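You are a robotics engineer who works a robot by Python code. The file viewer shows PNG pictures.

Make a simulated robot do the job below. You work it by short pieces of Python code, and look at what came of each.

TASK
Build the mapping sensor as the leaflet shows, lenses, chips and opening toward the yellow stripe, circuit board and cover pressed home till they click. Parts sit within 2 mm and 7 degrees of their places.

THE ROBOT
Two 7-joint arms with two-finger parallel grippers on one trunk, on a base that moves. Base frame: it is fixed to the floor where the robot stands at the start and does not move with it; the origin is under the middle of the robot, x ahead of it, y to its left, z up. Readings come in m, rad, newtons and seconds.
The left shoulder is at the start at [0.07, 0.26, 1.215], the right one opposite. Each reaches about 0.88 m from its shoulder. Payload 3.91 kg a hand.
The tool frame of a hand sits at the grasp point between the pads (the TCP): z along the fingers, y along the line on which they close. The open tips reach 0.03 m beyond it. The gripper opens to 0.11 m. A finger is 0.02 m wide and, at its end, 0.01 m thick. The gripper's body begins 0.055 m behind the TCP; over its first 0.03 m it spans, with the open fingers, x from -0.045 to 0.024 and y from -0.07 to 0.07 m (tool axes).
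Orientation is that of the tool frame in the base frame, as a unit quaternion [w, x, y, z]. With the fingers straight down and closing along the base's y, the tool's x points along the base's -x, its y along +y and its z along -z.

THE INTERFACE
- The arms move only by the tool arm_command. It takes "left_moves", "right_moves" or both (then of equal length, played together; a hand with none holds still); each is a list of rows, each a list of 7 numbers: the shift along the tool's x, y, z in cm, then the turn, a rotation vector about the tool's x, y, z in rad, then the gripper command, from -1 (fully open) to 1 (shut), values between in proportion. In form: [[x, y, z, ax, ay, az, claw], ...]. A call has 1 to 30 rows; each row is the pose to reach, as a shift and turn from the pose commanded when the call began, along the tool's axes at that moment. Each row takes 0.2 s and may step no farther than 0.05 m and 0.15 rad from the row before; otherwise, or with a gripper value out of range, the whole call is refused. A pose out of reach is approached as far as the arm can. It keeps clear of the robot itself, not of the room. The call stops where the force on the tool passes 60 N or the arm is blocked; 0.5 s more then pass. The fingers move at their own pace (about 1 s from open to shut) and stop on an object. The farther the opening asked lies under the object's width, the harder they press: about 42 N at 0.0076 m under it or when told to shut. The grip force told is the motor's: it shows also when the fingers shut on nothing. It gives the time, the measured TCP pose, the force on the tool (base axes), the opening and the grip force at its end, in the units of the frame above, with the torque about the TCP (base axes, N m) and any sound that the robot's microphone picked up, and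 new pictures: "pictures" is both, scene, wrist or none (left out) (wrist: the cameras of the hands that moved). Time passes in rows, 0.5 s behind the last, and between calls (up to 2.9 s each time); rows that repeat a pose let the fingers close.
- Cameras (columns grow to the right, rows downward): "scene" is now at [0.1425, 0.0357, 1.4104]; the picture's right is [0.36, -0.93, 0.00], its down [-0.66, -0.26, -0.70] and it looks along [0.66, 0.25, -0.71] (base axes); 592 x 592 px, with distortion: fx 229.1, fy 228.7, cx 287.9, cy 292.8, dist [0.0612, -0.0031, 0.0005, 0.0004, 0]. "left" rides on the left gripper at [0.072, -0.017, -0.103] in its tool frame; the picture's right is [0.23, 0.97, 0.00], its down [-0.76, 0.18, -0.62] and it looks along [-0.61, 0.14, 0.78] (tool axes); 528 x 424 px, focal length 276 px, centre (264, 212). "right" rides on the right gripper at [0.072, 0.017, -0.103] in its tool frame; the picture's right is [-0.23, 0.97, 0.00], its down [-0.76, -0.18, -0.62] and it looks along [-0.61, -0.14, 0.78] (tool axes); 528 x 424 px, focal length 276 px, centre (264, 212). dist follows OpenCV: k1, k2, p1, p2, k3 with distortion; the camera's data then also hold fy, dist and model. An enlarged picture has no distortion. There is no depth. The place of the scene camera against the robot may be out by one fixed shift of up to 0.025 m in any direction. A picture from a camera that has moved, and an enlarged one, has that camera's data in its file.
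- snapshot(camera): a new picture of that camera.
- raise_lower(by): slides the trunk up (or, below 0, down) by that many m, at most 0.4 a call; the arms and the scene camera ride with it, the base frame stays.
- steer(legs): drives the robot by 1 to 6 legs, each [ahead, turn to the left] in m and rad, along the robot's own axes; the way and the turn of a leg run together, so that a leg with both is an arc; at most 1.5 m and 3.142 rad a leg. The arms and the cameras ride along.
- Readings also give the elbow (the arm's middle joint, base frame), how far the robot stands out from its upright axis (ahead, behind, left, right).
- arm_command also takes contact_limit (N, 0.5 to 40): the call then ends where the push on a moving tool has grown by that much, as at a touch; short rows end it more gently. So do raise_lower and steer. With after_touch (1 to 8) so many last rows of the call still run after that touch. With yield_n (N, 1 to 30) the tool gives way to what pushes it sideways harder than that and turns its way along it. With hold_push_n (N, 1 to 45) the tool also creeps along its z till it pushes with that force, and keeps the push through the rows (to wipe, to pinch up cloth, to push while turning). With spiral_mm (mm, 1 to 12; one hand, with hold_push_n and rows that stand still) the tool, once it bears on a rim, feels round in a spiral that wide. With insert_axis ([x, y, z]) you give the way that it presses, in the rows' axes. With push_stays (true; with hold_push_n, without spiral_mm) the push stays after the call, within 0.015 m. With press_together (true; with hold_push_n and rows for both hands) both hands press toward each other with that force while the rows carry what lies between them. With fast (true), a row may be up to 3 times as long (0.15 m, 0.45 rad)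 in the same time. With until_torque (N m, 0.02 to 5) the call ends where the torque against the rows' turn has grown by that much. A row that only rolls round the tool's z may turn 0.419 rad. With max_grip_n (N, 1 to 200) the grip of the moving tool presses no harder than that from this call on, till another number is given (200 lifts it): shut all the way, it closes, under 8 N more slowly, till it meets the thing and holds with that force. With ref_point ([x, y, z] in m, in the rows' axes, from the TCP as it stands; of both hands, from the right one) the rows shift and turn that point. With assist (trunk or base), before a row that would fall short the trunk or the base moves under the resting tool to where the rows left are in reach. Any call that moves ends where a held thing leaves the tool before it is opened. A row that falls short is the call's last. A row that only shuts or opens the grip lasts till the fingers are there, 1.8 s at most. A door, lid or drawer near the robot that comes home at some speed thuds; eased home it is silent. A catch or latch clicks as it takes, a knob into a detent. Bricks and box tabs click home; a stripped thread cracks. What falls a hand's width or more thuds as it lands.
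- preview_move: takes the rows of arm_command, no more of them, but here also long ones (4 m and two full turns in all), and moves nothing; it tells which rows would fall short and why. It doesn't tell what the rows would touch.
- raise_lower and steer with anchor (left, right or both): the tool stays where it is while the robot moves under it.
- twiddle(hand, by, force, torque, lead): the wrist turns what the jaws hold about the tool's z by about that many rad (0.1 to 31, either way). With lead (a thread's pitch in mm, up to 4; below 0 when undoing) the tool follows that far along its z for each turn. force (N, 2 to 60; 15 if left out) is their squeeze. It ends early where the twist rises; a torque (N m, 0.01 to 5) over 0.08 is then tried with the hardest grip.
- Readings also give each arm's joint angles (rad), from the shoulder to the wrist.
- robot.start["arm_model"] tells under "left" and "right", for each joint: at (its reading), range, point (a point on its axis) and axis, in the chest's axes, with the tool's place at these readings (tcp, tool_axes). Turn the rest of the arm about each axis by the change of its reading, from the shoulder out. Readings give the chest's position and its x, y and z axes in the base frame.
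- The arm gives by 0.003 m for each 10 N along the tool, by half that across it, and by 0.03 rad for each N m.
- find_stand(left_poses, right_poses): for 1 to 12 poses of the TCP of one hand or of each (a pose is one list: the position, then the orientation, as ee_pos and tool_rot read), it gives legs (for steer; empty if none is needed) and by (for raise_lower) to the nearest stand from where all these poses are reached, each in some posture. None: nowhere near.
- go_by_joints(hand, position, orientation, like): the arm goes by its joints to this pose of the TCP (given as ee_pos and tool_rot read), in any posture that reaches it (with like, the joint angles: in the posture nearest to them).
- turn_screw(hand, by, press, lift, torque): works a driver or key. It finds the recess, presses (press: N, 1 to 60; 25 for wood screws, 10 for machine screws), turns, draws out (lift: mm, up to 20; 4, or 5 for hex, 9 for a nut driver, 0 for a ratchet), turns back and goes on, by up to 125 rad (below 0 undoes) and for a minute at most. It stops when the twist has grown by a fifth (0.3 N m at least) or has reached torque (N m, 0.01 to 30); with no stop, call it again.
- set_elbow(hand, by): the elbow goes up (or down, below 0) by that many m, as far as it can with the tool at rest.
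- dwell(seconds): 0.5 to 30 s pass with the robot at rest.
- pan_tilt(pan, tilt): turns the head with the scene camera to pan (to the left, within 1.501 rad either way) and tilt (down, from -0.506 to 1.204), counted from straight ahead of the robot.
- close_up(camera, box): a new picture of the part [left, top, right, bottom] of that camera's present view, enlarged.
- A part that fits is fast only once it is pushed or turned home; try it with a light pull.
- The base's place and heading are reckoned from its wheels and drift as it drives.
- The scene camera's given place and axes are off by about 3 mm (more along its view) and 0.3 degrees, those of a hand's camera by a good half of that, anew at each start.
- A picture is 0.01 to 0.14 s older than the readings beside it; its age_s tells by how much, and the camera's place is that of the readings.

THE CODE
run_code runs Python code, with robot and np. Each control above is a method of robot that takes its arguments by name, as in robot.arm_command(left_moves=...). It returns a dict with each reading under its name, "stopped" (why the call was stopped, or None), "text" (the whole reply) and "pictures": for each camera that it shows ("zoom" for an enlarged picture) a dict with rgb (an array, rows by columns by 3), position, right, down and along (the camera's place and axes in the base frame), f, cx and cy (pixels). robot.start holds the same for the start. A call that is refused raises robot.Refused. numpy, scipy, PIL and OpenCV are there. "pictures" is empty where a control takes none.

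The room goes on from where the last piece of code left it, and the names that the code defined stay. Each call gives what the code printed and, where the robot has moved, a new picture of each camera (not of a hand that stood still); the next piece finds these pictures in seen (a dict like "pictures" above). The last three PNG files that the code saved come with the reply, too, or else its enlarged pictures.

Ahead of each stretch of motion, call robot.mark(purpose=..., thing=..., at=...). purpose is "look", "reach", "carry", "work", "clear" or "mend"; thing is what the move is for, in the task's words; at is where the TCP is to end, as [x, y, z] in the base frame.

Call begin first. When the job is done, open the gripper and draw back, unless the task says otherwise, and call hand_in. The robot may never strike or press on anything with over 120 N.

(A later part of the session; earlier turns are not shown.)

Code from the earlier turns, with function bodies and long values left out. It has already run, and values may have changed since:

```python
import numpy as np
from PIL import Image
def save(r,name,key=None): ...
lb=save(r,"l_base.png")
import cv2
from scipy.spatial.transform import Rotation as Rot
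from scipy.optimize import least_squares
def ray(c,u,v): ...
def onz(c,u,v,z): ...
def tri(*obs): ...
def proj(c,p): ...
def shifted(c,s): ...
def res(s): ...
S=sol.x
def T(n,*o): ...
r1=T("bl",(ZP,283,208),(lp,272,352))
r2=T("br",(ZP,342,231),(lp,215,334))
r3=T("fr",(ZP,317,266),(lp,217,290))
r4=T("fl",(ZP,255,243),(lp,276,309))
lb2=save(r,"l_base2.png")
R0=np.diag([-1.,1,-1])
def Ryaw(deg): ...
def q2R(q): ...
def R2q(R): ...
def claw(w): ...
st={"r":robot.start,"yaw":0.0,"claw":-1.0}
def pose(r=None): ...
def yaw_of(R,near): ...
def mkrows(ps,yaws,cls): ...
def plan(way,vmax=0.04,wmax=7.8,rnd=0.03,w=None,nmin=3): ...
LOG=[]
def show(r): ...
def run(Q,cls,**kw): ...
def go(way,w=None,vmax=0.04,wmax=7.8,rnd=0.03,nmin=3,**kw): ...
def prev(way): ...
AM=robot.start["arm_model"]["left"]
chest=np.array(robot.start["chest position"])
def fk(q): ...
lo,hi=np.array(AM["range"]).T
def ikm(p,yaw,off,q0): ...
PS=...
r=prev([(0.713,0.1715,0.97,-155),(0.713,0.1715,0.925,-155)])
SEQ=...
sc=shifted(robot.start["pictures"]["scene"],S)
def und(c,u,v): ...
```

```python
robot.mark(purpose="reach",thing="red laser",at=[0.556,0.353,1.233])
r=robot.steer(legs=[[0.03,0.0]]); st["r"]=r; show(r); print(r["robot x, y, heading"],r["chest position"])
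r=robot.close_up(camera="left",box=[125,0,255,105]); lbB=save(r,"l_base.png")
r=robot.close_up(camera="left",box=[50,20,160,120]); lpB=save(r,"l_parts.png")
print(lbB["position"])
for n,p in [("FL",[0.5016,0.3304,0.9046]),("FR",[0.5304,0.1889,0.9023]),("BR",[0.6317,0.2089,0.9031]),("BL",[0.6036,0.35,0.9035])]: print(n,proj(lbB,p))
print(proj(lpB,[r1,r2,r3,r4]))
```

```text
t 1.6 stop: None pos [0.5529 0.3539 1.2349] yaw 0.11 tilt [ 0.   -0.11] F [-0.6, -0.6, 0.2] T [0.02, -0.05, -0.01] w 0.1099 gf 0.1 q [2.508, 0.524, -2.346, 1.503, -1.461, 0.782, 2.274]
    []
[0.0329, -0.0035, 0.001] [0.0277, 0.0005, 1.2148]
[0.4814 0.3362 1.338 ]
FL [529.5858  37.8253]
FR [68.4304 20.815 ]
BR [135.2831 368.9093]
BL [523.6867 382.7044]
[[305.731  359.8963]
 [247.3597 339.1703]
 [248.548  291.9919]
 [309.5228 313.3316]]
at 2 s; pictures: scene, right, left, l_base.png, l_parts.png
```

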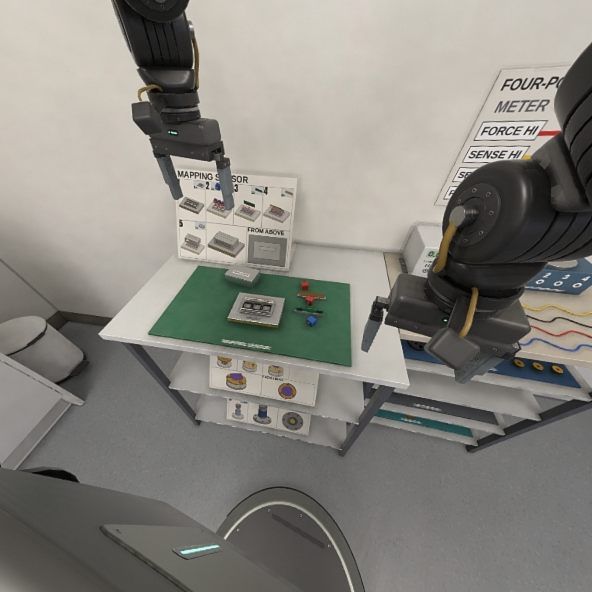

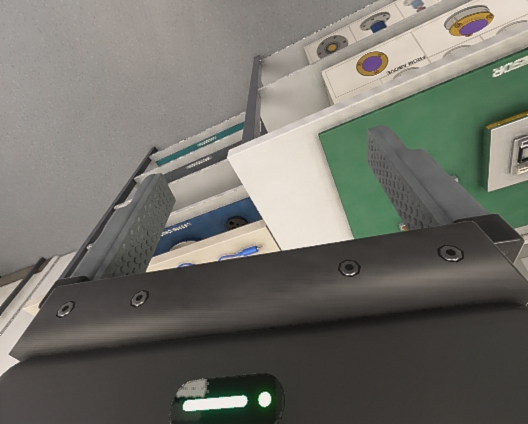

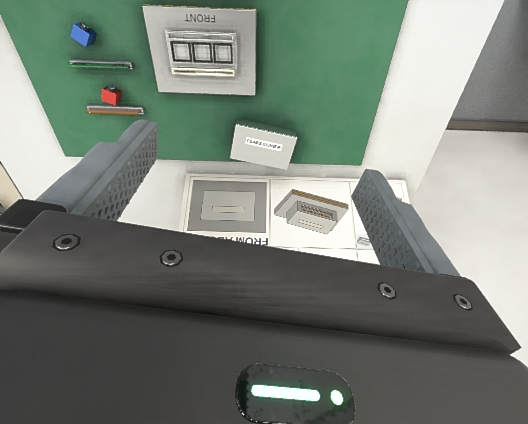

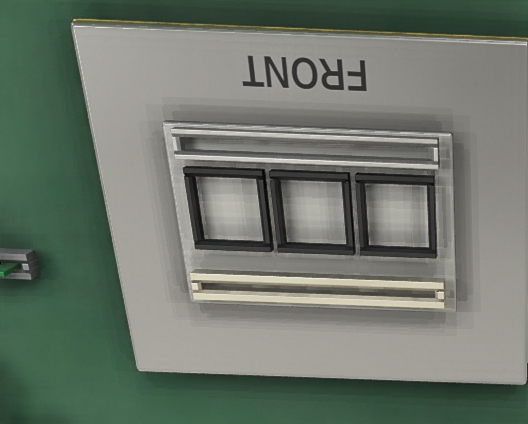

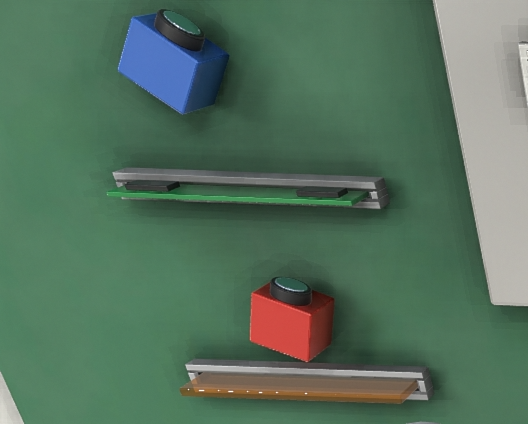

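```python
robot.mark(purpose="reach",thing="red laser",at=[0.656,0.137,0.925])
r=go([(0.656,0.1375,1.02,-8.4),(0.656,0.1375,0.965,-8.4)],w=0.034,rnd=0.05)
def cam(box,name=None,c="left"):
    p=list(robot.close_up(camera=c,box=box)["pictures"].values())[0]
    if name: Image.fromarray(p["rgb"]).save(name)
    return p
h1=cam([150,90,370,266],"a.png")
s=cam([170,165,300,275],"b.png","scene")
print(proj(h1,[r1,r2,r3,r4]))
```

```text
t 4.3 stop: None pos [0.6564 0.1364 0.9637] yaw -8.38 tilt [ 0.23 -0.02] F [0.0, -0.3, -0.7] T [0.02, -0.05, 0.0] w 0.0347 gf 0.1 q [1.831, 0.113, -2.143, 1.185, -1.157, 0.438, 2.512]
    ["left joints allow a turn about the tool's z of: [5.76, -0.524]"]
[[301.3369 157.7613]
 [230.4861 142.9593]
 [244.3065  80.8973]
 [321.3547  97.1186]]
at 4 s; pictures: scene, left, a.png, b.png
```

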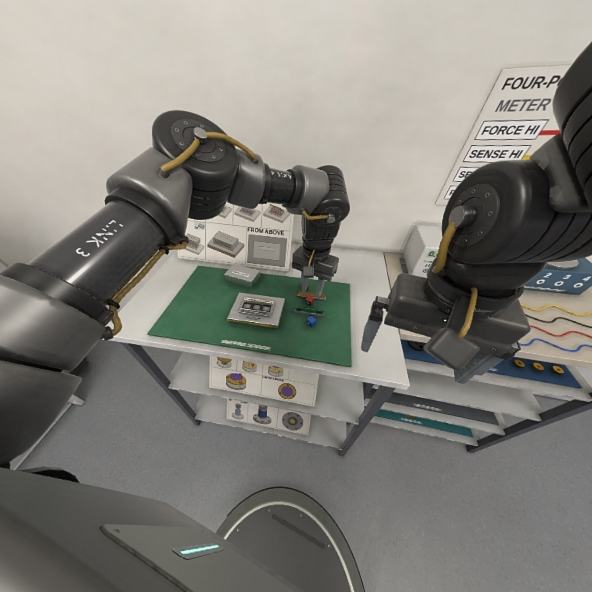

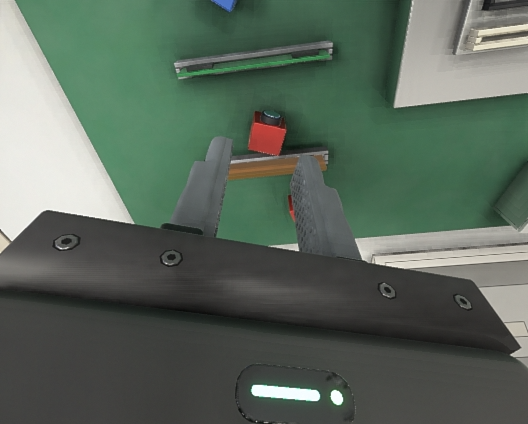

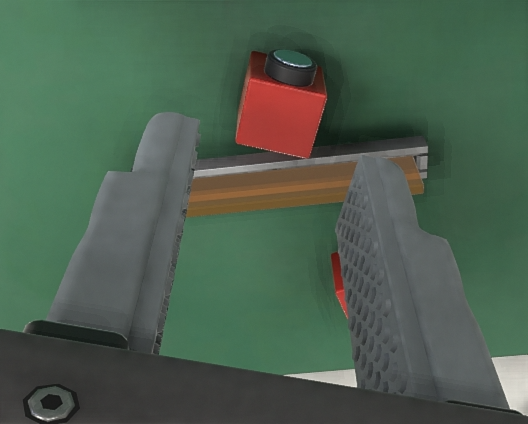

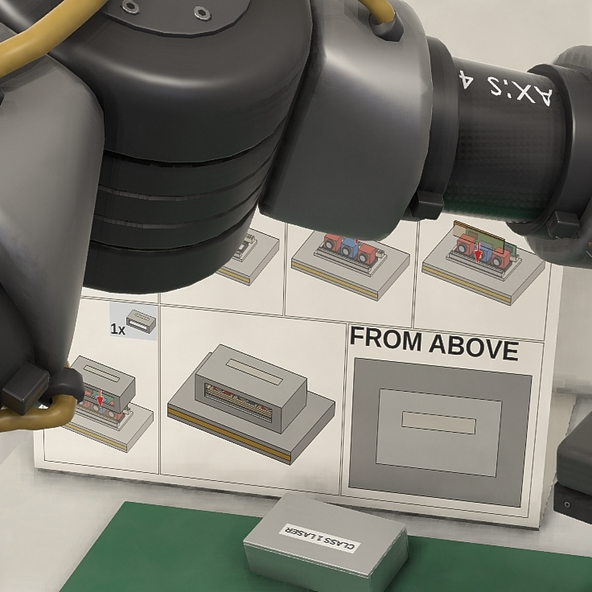

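```python
def camc(u,v,zoom=6,name=None,c="left"):
    W,H=(528,424) if c!="scene" else (592,592)
    w,h=W/zoom,H/zoom
    u=min(max(u,w/2),W-w/2); v=min(max(v,h/2),H-h/2)
    p=cam([u-w/2,v-h/2,u+w/2,v+h/2],None,c); p["tool"]=pose(); p["cam"]=c
    if name: big(p,name)
    return p
def big(p,name,pts=None,segs=None,k=2):
    im=cv2.resize(p["rgb"],None,fx=k,fy=k,interpolation=cv2.INTER_CUBIC)
    if pts is not None:
        for q in np.atleast_2d(pts): cv2.circle(im,(int(round((q[0]+.5)*k-.5)),int(round((q[1]+.5)*k-.5))),2,(255,0,255),-1)
    if segs is not None:
        for a,b in segs: cv2.line(im,tuple(int(round(((x+.5)*k-.5)*16)) for x in a),tuple(int(round(((x+.5)*k-.5)*16)) for x in b),(255,0,255),1,cv2.LINE_AA,4)
    Image.fromarray(im).save(name)
A1=camc(265,140,4.5,"a.png")
A2=camc(255,62,3,"b.png")
A3=camc(455,55,3.6,"c.png")
for p in (A1,A2,A3): print(p["f"],p["cx"],p["cy"],p["position"],p["along"],p["right"])
p,R=pose(); print(R.T@(A1["position"]-p),R.T@A1["right"],R.T@A1["down"],R.T@A1["along"])
p,R=pose(robot.start); print(R.T@(lb["position"]-p),R.T@lb["right"],R.T@lb["down"],R.T@lb["along"])
```

```text
1240.5 259.5 535.8 [0.5852 0.1297 1.0674] [ 0.6192  0.0545 -0.7834] [-0.0813  0.9967  0.0052]
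827.4 291.0 636.0 [0.5852 0.1297 1.0674] [ 0.6192  0.0545 -0.7834] [-0.0813  0.9967  0.0052]
992.7 -422.2 763.0 [0.5852 0.1297 1.0674] [ 0.6192  0.0545 -0.7834] [-0.0813  0.9967  0.0052]
[ 0.0695 -0.0166 -0.1037] [ 0.2256  0.9742 -0.0012] [-0.7638  0.1761 -0.621 ] [-0.6049  0.141   0.7838]
[ 0.0712 -0.0178 -0.1045] [ 0.2281  0.9736 -0.0001] [-0.7616  0.1783 -0.6231] [-0.6066  0.1421  0.7822]
at 4 s; pictures: a.png, b.png, c.png
```

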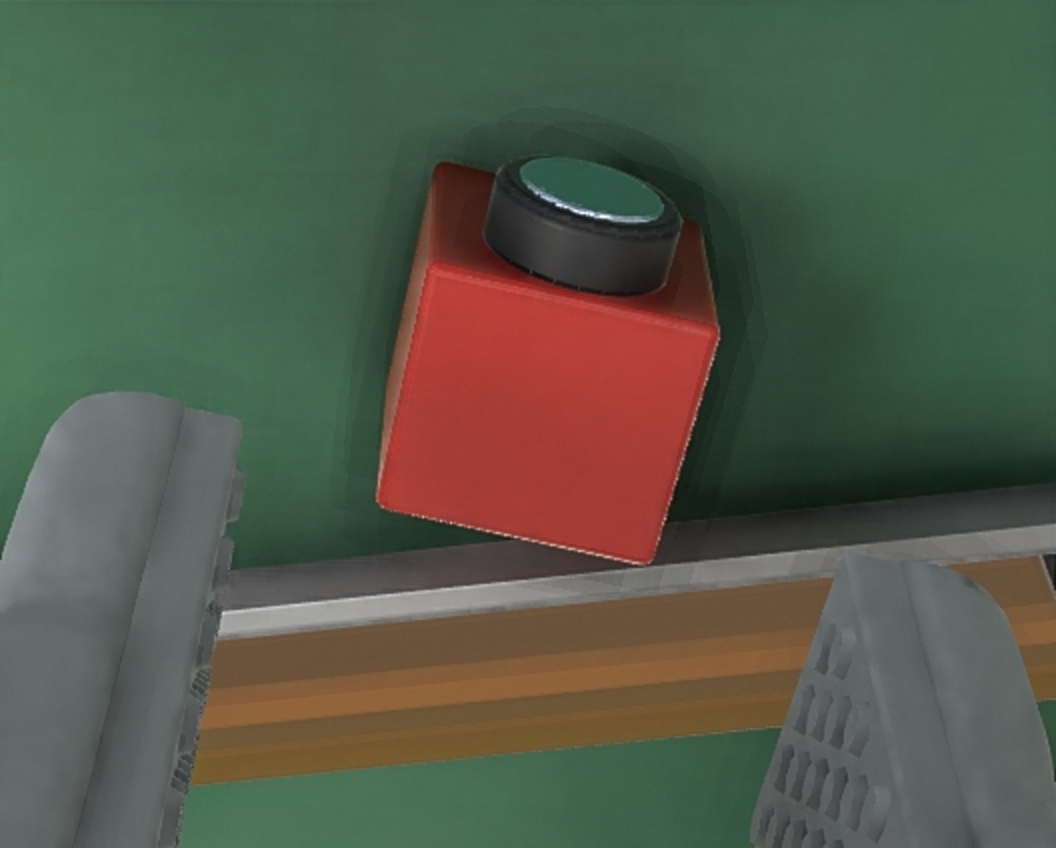

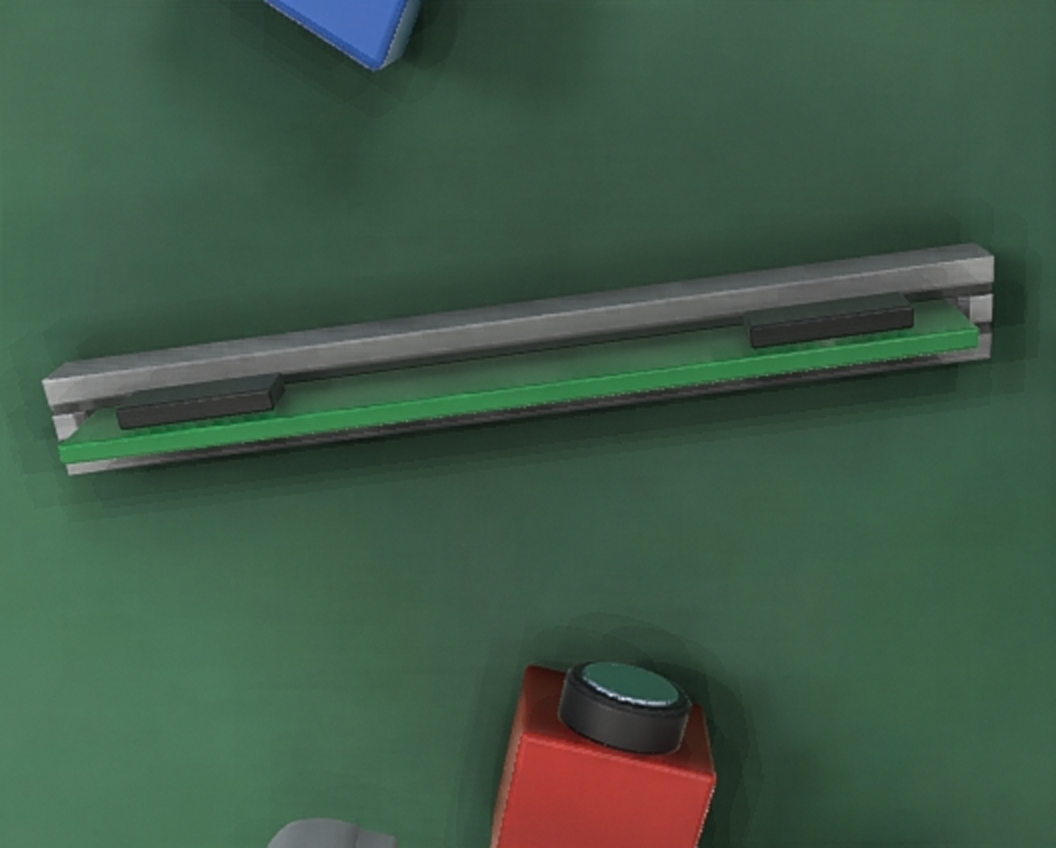

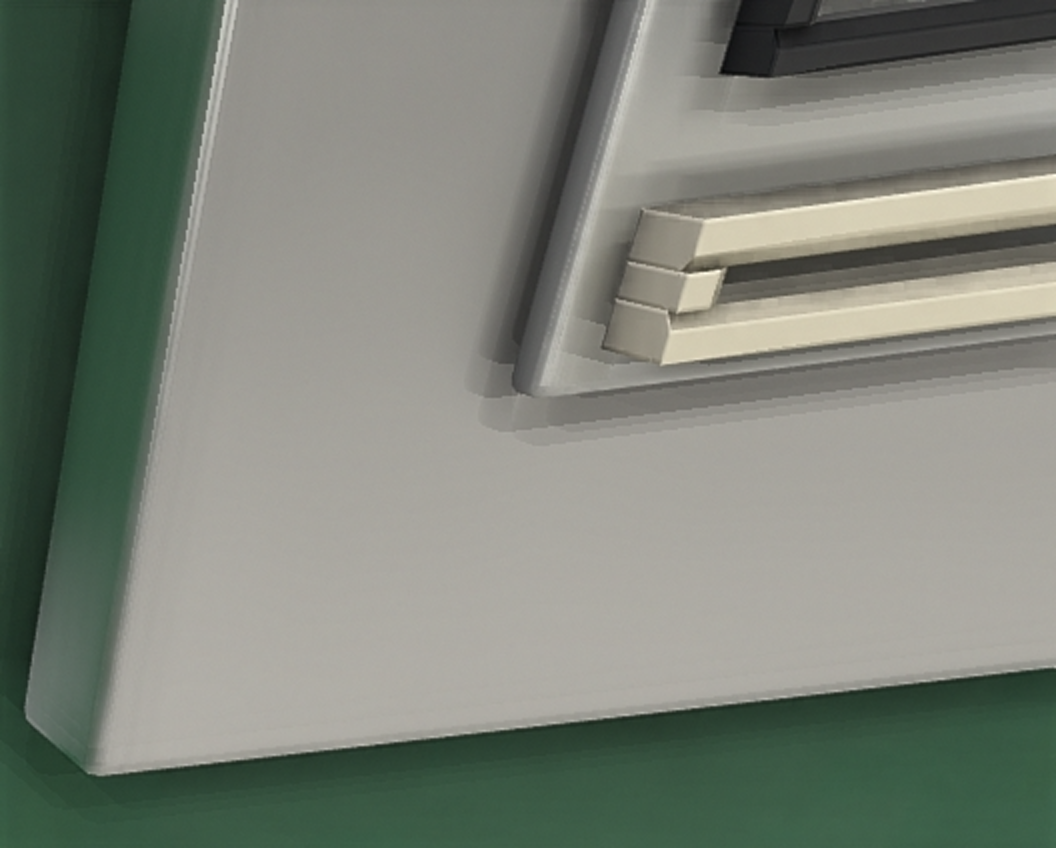

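```python
r=robot.snapshot(camera="left"); print(r["text"]); print({k:v for k,v in r["pictures"]["left"].items() if k!="rgb"})
print({k:v for k,v in seen["left"].items() if k!="rgb"} if "left" in seen else None)
print(LOG[-1]["text"])
a,R=fk(np.array(LOG[-1]["left_joint angles"])); print(a+LOG[-1]["chest position"],yaw_of(R,0),R)
r=robot.snapshot(camera="scene"); print({k:v for k,v in r["pictures"]["scene"].items() if k!="rgb"})
r=robot.snapshot(camera="right"); print({k:v for k,v in r["pictures"]["right"].items() if k!="rgb"})
```

```text
taken
{'position': array([0.5852, 0.1297, 1.0674]), 'right': array([-0.0813,  0.9967,  0.0052]), 'down': array([0.7811, 0.0605, 0.6215]), 'along': array([ 0.6192,  0.0545, -0.7834]), 'f': 275.8, 'cx': 264.0, 'cy': 212.0, 'age_s': 0.042}
{'position': array([0.5852, 0.1297, 1.0674]), 'right': array([-0.0813,  0.9967,  0.0052]), 'down': array([0.7811, 0.0605, 0.6215]), 'along': array([ 0.6192,  0.0545, -0.7834]), 'f': 275.8, 'cx': 264.0, 'cy': 212.0, 'age_s': 0.042}
t: 4.3
left_ee_pos: [0.6564, 0.1364, 0.9637]
left_tool_rot: [0.0, 0.073, 0.997, 0.002]
left_contact_force: [0.0, -0.3, -0.7]
left_torque: [0.02, -0.05, 0.0]
left_grip_width: 0.0347
left_grip_force: 0.1
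left_joint angles: [1.831, 0.113, -2.143, 1.185, -1.157, 0.438, 2.512]
left_elbow: [0.4726, 0.2743, 1.2938]
right_ee_pos: [0.4098, -0.0729, 1.1323]
right_tool_rot: [0.0, 0.0, 1.0, 0.0]
right_contact_force: [-0.8, -0.4, -0.7]
right_torque: [0.03, -0.02, 0.0]
right_grip_width: 0.1099
right_grip_force: 0.1
right_joint angles: [2.068, 0.225, -1.48, 2.145, -1.459, 0.515, -2.74]
right_elbow: [0.4281, -0.3157, 1.397]
left joints allow a turn about the tool's z of: [5.76, -0.524]
trunk travel left (down, up): [-0.725, 0.215]
robot x, y, heading: [0.0329, -0.0035, 0.001]
stands out: [0.68, 0.284, 0.359, 0.382]
chest position: [0.0305, -0.0009, 1.2158]
chest axes: [[1.0, 0.0003, 0.0], [-0.0003, 1.0, 0.0001], [0.0, -0.0001, 1.0]]
head pan, tilt: [0.368, 0.789]
[0.6583 0.1348 0.9654] -8.464539575845556 [[-0.9891  0.1472 -0.0003]
 [ 0.1472  0.9891  0.0021]
 [ 0.0006  0.0021 -1.    ]]
{'position': array([0.1719, 0.0355, 1.4108]), 'right': array([ 0.3602, -0.9329, -0.0001]), 'down': array([-0.6618, -0.2554, -0.7048]), 'along': array([ 0.6575,  0.2539, -0.7094]), 'f': 229.1, 'cx': 287.9, 'cy': 292.8, 'fy': 228.7, 'dist': array([ 0.0612, -0.0031,  0.0005,  0.0004,  0.    ]), 'model': 'radial', 'age_s': 0.056}
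{'position': array([ 0.3369, -0.0554,  1.234 ]), 'right': array([ 0.228 ,  0.9737, -0.0003]), 'down': array([ 0.7609, -0.1779,  0.624 ]), 'along': array([ 0.6075, -0.1425, -0.7813]), 'f': 275.8, 'cx': 264.0, 'cy': 212.0, 'age_s': 0.024}
at 4 s; pictures: none, as the robot has not moved
```

```python
def U(x,y,k=2): return ((x+.5)/k-.5,(y+.5)/k-.5)
MC=np.array([[0.2268,0.9739,0.0],[-0.7622,0.1775,-0.6225],[-0.6063,0.1412,0.7826]])
u_,_,vt=np.linalg.svd(MC); MC=u_@vt   # rows: right, down, along in the tool frame
MP=np.array([0.072,-0.017,-0.103])
def toolcam(c,MP_=None,MC_=None):
    MP_=MP if MP_ is None else MP_; MC_=MC if MC_ is None else MC_
    d=dict(c); d["position"]=MP_; d["right"],d["down"],d["along"]=MC_; return d
TA=toolcam(A1)
for z in (0.028,0.03,0.032):
    a=onz(TA,*U(242,419),z); b=onz(TA,*U(846,556),z); print(z,a,b,b-a)
def boxfit(c,obs,dims,x0,free=(0,1,2,3)):
    def f(x):
        X=np.array(x0,float); X[list(free)]=x
        Rz=Rot.from_euler("z",X[3]).as_matrix()
        return np.concatenate([proj(c,X[:3]+Rz@(np.array(s)*dims))-np.array(uv) for s,uv in obs])
    s=least_squares(f,np.array(x0,float)[list(free)]); X=np.array(x0,float); X[list(free)]=s.x; return X,s.fun
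obs=[((.5,-.5,0),U(427,263)),((.5,.5,0),U(721,328)),((-.5,.5,0),U(653,568)),((-.5,-.5,0),U(375,504)),((.5,-.5,1),U(435,160)),((.5,.5,1),U(698,222))]
for d in ([0.018,0.02,0.02],[0.018,0.02,0.018],[0.018,0.02,0.019]):
    X,e=boxfit(TA,obs,np.array(d),[0,0,0.058,0]); print(d,X,np.degrees(X[3]),np.round(e,1))
for z in (0.056,0.058,0.06):
    P=np.array([onz(TA,*uv,z) for s,uv in obs[:4]]); print(z,P.mean(0),np.linalg.norm(P-np.roll(P,1,0),axis=1))
for z in (0.904,0.906):
    P=np.array([onz(A1,*uv,z) for s,uv in obs[:4]]); print(z,P.mean(0))
print(tri((A2,*U(60,452)),(lpB,107,194)),tri((A2,*U(977,337)),(lpB,353,203)))
```

```text
0.028 [ 0.0123 -0.019   0.028 ] [0.012  0.0164 0.028 ] [-0.0004  0.0354  0.    ]
0.03 [ 0.0114 -0.019   0.03  ] [0.0111 0.0169 0.03  ] [-0.0004  0.0359  0.    ]
0.032 [ 0.0105 -0.0191  0.032 ] [0.0101 0.0174 0.032 ] [-0.0004  0.0365  0.    ]
[0.018, 0.02, 0.02] [ 0.0032  0.0007  0.0583 -0.0018] -0.1037902103160183 [ 0.1 -0.6 -0.9 -0.1 -1.4 -1.2  0.2  1.7  0.1  0.1  2.   0.1]
[0.018, 0.02, 0.018] [ 0.0039  0.0005  0.0569 -0.0036] -0.20348083389663751 [-0.7 -2.6 -0.2 -1.9 -0.8 -1.7 -0.6  1.1 -1.   2.6  3.4  2.9]
[0.018, 0.02, 0.019] [ 0.0036  0.0006  0.0576 -0.0027] -0.15330862181451713 [-0.3 -1.6 -0.5 -1.  -1.1 -1.4 -0.2  1.4 -0.4  1.3  2.7  1.5]
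0.056 [0.0042 0.0005 0.056 ] [0.0174 0.0198 0.0179 0.02  ]
0.058 [0.0033 0.0007 0.058 ] [0.0176 0.0201 0.0181 0.0203]
0.06 [0.0025 0.001  0.06  ] [0.0178 0.0203 0.0183 0.0205]
0.904 [0.6565 0.1381 0.904 ]
0.906 [0.6556 0.138  0.906 ]
(array([0.6232, 0.0876, 0.9084]), [0.0005030204132345815, 0.0005030204132346161]) (array([0.6079, 0.1662, 0.9075]), [0.00035393366647775933, 0.00035393366647755784])
at 4 s; pictures: none, as the robot has not moved
```

```python
MP=np.array([0.072,-0.017,-0.103])+np.array([-0.0012,0.00105,0])
MPn=np.array([0.072,-0.017,-0.103])
def meas(r=None):
    r=r or st["r"]; return np.array(r["left_ee_pos"],float),q2R(r["left_tool_rot"])
def fused(r=None):
    p,R=meas(r); c=robot.snapshot(camera="left")["pictures"]["left"]
    Rc=np.array([c["right"],c["down"],c["along"]]).T@MC
    Rm=Rot.from_matrix([R,Rc]).mean().as_matrix()
    return (p+np.array(c["position"])-Rm@MPn)/2,Rm
st["p"],_=fused(); st["R"]=Ryaw(-8.45); print(st["p"])
def pose(r=None): return st["p"].copy(),st["R"].copy()
def show(r):
    p,R=fused(r); M=R@Ryaw(yaw_of(R,st["yaw"])).T
    print("t",r["t"],"stop:",r["stopped"],"pos",p,"cmd",st["p"],"yaw %.2f (cmd %.2f)"%(yaw_of(R,st["yaw"]),st["yaw"]),"tilt",np.round(np.degrees(Rot.from_matrix(M).as_rotvec()[:2]),2),"\n   F",r["left_contact_force"],"T",r["left_torque"],"w",r["left_grip_width"],"gf",r["left_grip_force"],"q",r["left_joint angles"])
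    extra=[l for l in r["text"].split("\n") if not any(l.startswith(k) for k in ("t:","left_","right_","trunk travel","robot x","stands out","chest","head pan","left joints allow"))]
    if extra: print("   ",extra)
def send(rows,yawhint=None,**kw):
    r=robot.arm_command(left_moves=[[float(x) for x in row] for row in rows],**kw); st["r"]=r; LOG.append(r); r["rows"]=rows
    last=np.array(rows[-1],float)
    Rn=st["R"]@Rot.from_rotvec(last[3:6]).as_matrix()
    if r["stopped"] is None and "hold_push_n" not in kw:
        st["p"]=st["p"]+st["R"]@last[:3]/100; st["R"]=Rn
    else:
        st["p"],Rm=fused(r)
        if np.abs(np.array(rows)[:,3:6]).max()>0.01: st["R"]=Rm
    st["yaw"]=yaw_of(st["R"],st["yaw"] if yawhint is None else yawhint); st["claw"]=float(last[6]); show(r); return r
def run(Q,cls,**kw): return send(mkrows(Q[:,:3],Q[:,3],cls),Q[-1,3],**kw)
def tw(d):
    return st["p"]+st["R"]@np.array(d,float)
def grasp(d,dyaw=0,**kw):
    """d: shift in the tool frame; side correction first, then down, then shut"""
    a=tw([d[0],d[1],d[2]*0.4]); b=tw(d); y=st["yaw"]+dyaw
    Q,cls=plan([tuple(a)+(y,),tuple(b)+(y,)],vmax=0.018,rnd=0.01)
    Q=np.vstack([Q,Q[-1]]); cls=cls+[1.0]
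    return run(Q,cls,**kw)
robot.mark(purpose="reach",thing="red laser",at=[float(x) for x in tw([0.002,0.0018,0.039])])
r=grasp([0.002,0.0018,0.039],0.1,max_grip_n=20)
G1=camc(265,180,4,"a.png")
```

```text
[0.6576 0.1364 0.964 ]
t 7.1 stop: None pos [0.6558 0.1398 0.9244] cmd [0.6559 0.1385 0.925 ] yaw -8.38 (cmd -8.28) tilt [0.18 0.08] 
   F [-0.6, 0.6, -0.5] T [0.02, 0.0, 0.01] w 0.0191 gf 20.6 q [1.756, 0.12, -2.145, 1.175, -1.126, 0.377, 2.51]
at 7 s; pictures: scene, left, a.png
```

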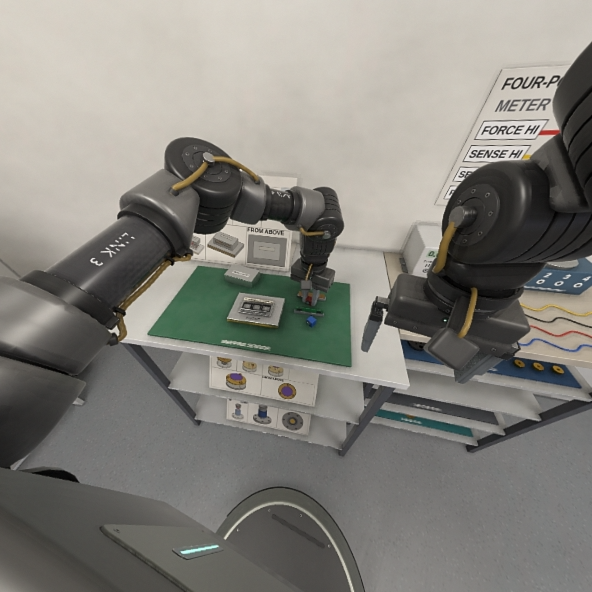

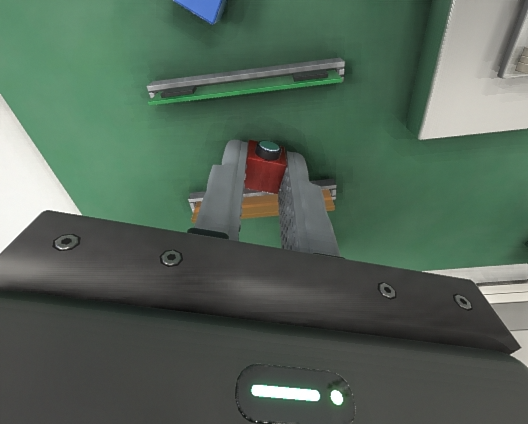

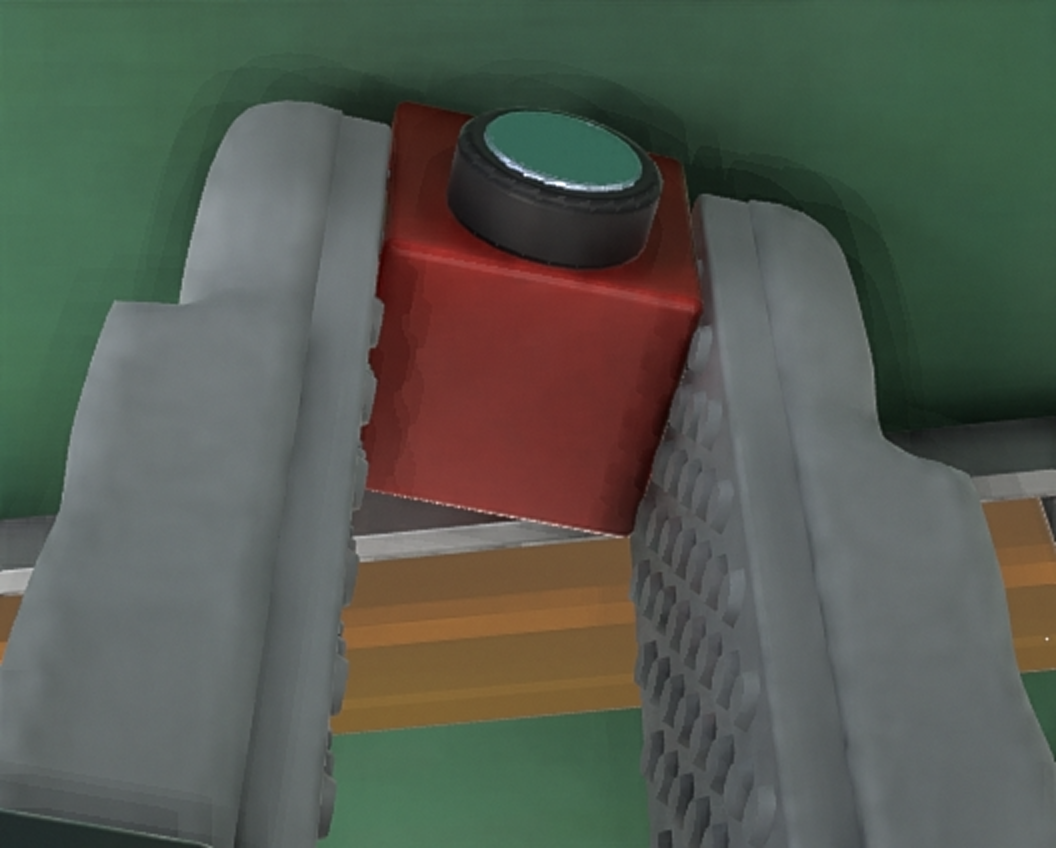

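```python
obsG=[((.5,-.5,0),U(385,242)),((.5,.5,0),U(701,309)),((-.5,.5,0),U(631,537)),((.5,-.5,1),U(398,100)),((.5,.5,1),U(683,158))]
XG,e=boxfit(toolcam(G1),obsG,np.array([.018,.02,.02]),[0,0,0.019,0]); print(XG,np.degrees(XG[3]),np.round(e,1))
pk=[]
for cs in ([(55,149),(174,152),(183,253),(73,251)],[(179,152),(293,156),(299,256),(189,254)],[(300,156),(414,159),(417,261),(308,258)]):
    P=np.array([onz(lb2,*c,0.911) for c in cs]); pk.append(P.mean(0)); print(P.mean(0),np.linalg.norm(P-np.roll(P,1,0),axis=1))
t=pk[0]+[0,0.0012,0]
robot.mark(purpose="carry",thing="red laser",at=[float(t[0]),float(t[1]),0.946])
p=st["p"]
r=go([(p[0],p[1],0.985,st["yaw"]),(t[0],t[1],0.985,11.3),(t[0],t[1],0.962,11.3)],rnd=0.03,vmax=0.035)
B1=camc(300,130,2.2,"a.png")
B2=camc(268,135,5,"b.png")
sS=camc(258,308,6,"c.png","scene")
```

```text
[-0.0006  0.0002  0.0181 -0.0093] -0.5338263426860236 [-0.7 -0.9  0.8 -2.4 -0.4  0.6 -0.   1.1  0.4  2. ]
[0.5698 0.2411 0.911 ] [0.022  0.0274 0.0218 0.0263]
[0.5641 0.2684 0.911 ] [0.0221 0.0263 0.0217 0.0263]
[0.5585 0.296  0.911 ] [0.0221 0.0264 0.0221 0.0262]
t 9.1 stop: None pos [0.5715 0.2423 0.9604] cmd [0.5698 0.2423 0.962 ] yaw 11.60 (cmd 11.30) tilt [0.18 0.16] 
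   F [-1.4, 0.1, 0.2] T [0.0, -0.03, 0.01] w 0.0191 gf 19.9 q [1.864, 0.51, -2.044, 1.726, -1.213, 0.204, 2.964]
at 9 s; pictures: scene, left, a.png, b.png, c.png
```

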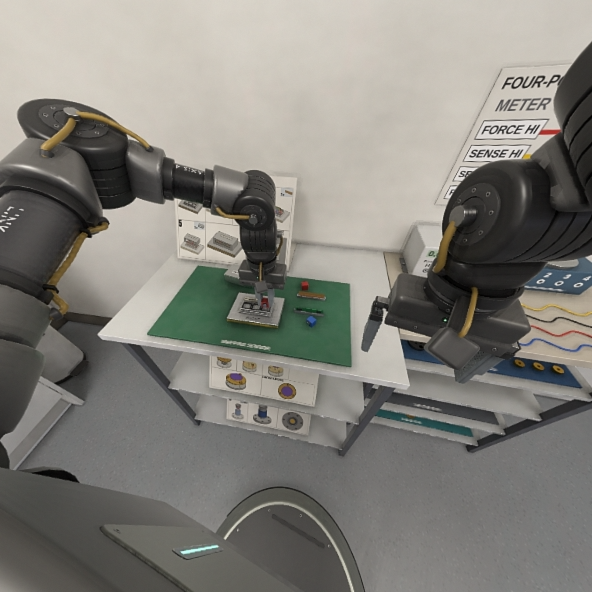

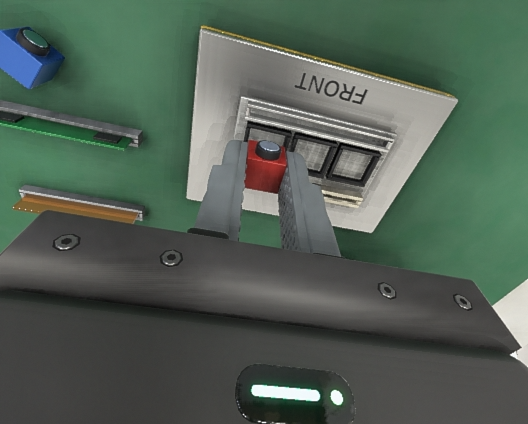

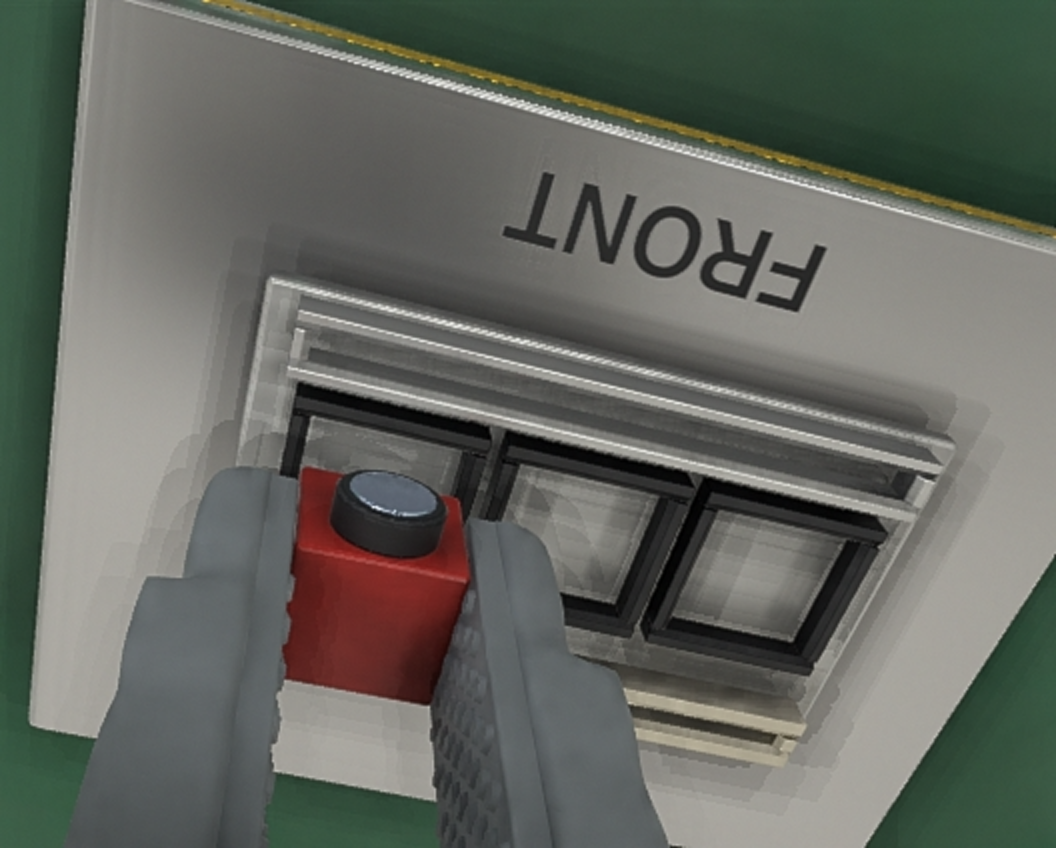

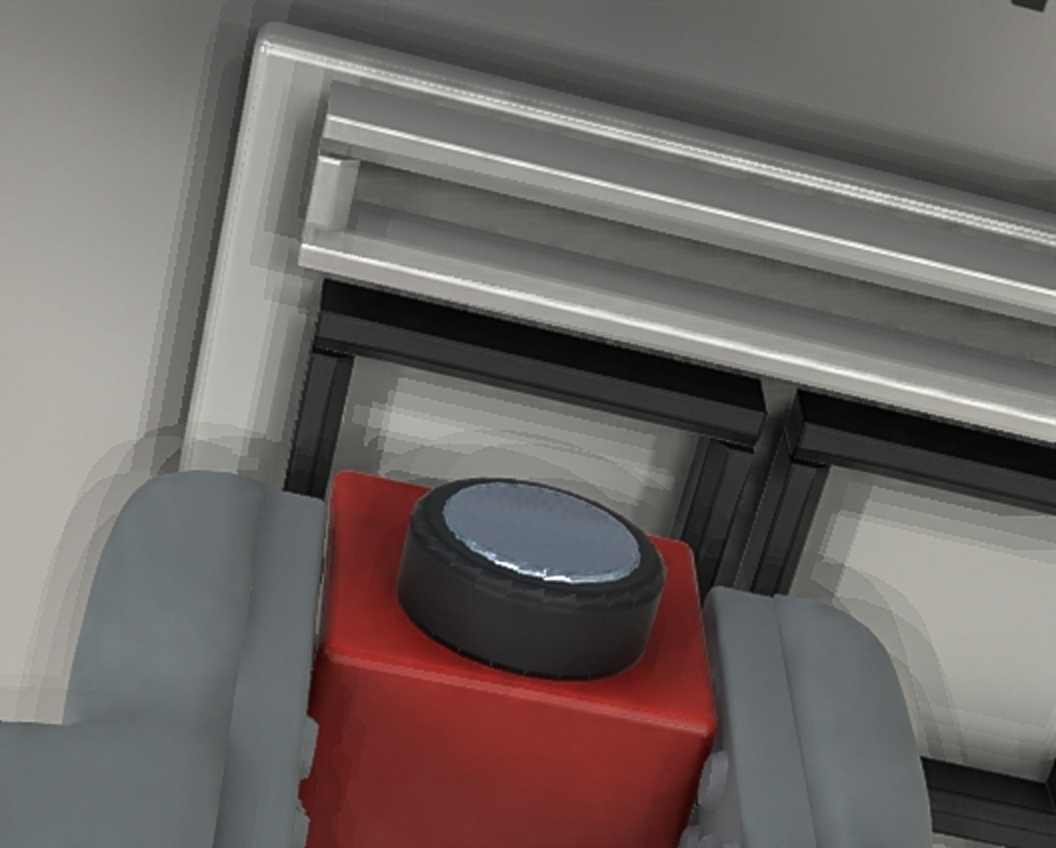

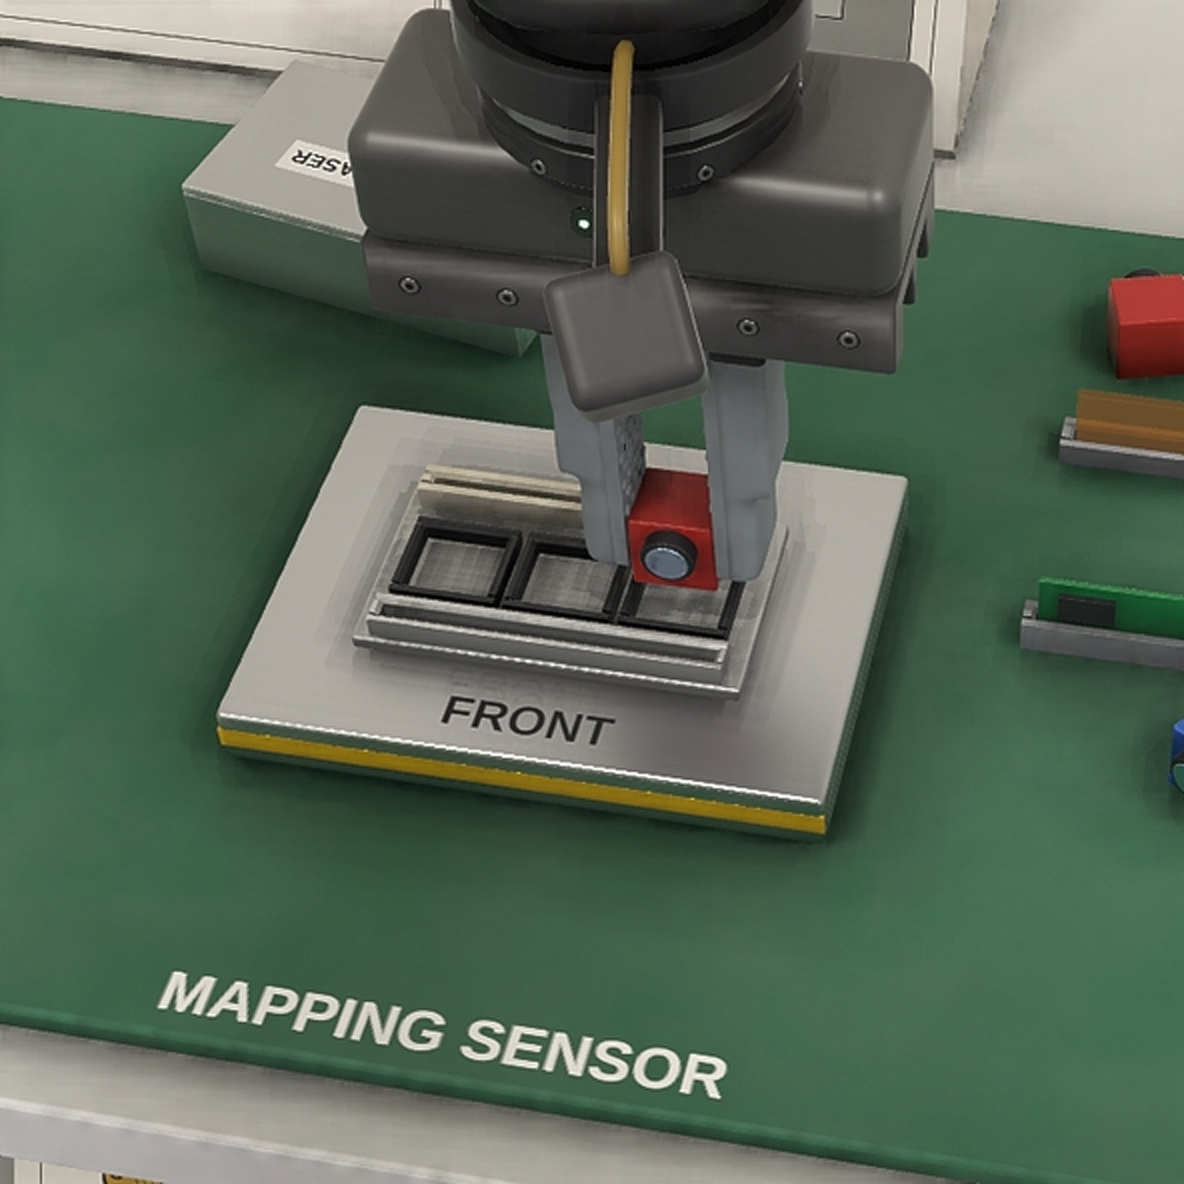

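```python
def mosaic(box,zoom=6,c="left"):
    W,H=(528,424) if c!="scene" else (592,592)
    w,h=W/zoom,H/zoom; tiles=[]
    nx=max(1,int(np.ceil((box[2]-box[0]-4)/(w-4)))); ny=max(1,int(np.ceil((box[3]-box[1]-4)/(h-4))))
    for i in range(nx):
        for j in range(ny):
            u=box[0]+w/2+(box[2]-box[0]-w)*(i/(nx-1) if nx>1 else .5); v=box[1]+h/2+(box[3]-box[1]-h)*(j/(ny-1) if ny>1 else .5)
            tiles.append(camc(u,v,zoom,None,c))
    t0=tiles[0]; f=t0["f"]
    x0=min((0-t["cx"])/t["f"] for t in tiles); x1=max((W-1-t["cx"])/t["f"] for t in tiles)
    y0=min((0-t["cy"])/t["f"] for t in tiles); y1=max((H-1-t["cy"])/t["f"] for t in tiles)
    M=dict(t0); M["cx"]=-x0*f; M["cy"]=-y0*f; Wm=int((x1-x0)*f)+1; Hm=int((y1-y0)*f)+1
    acc=np.zeros((Hm,Wm,3),np.float32); wt=np.zeros((Hm,Wm),np.float32)
    yy,xx=np.mgrid[:H,:W]; w0=np.minimum(np.minimum(xx,W-1-xx),np.minimum(yy,H-1-yy)).astype(np.float32)+0.01
    for t in tiles:
        s=f/t["f"]; A=np.array([[s,0,M["cx"]-s*t["cx"]],[0,s,M["cy"]-s*t["cy"]]])
        ww=cv2.warpAffine(w0,A,(Wm,Hm)); acc+=cv2.warpAffine(t["rgb"].astype(np.float32),A,(Wm,Hm),flags=cv2.INTER_CUBIC,borderMode=cv2.BORDER_REPLICATE)*ww[...,None]; wt+=ww
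    M["rgb"]=np.clip(acc/np.maximum(wt,1e-6)[...,None],0,255).astype(np.uint8); return M
def crop(M,u,v,w=400,h=320,gam=1.0):
    x=int(max(0,min(u-w//2,M["rgb"].shape[1]-w))); y=int(max(0,min(v-h//2,M["rgb"].shape[0]-h)))
    d=dict(M); d["rgb"]=M["rgb"][y:y+h,x:x+w].copy(); d["cx"]=M["cx"]-x; d["cy"]=M["cy"]-y
    if gam!=1: d["rgb"]=(255*(d["rgb"]/255.)**gam).astype(np.uint8)
    return d
MB=mosaic([180,15,465,240]); print(MB["rgb"].shape,MB["f"],MB["cx"],MB["cy"])
K1=crop(MB,1110,790,400,340,0.6); big(K1,"a.png",k=3)
K2=crop(MB,1000,1010,400,340,0.6); big(K2,"b.png",k=3)
K3=crop(MB,540,620,400,340,0.6); big(K3,"c.png",k=3)
```

```text
(1349, 1709, 3) 1654.1 503.9 1181.4
at 9 s; pictures: a.png, b.png, c.png
```

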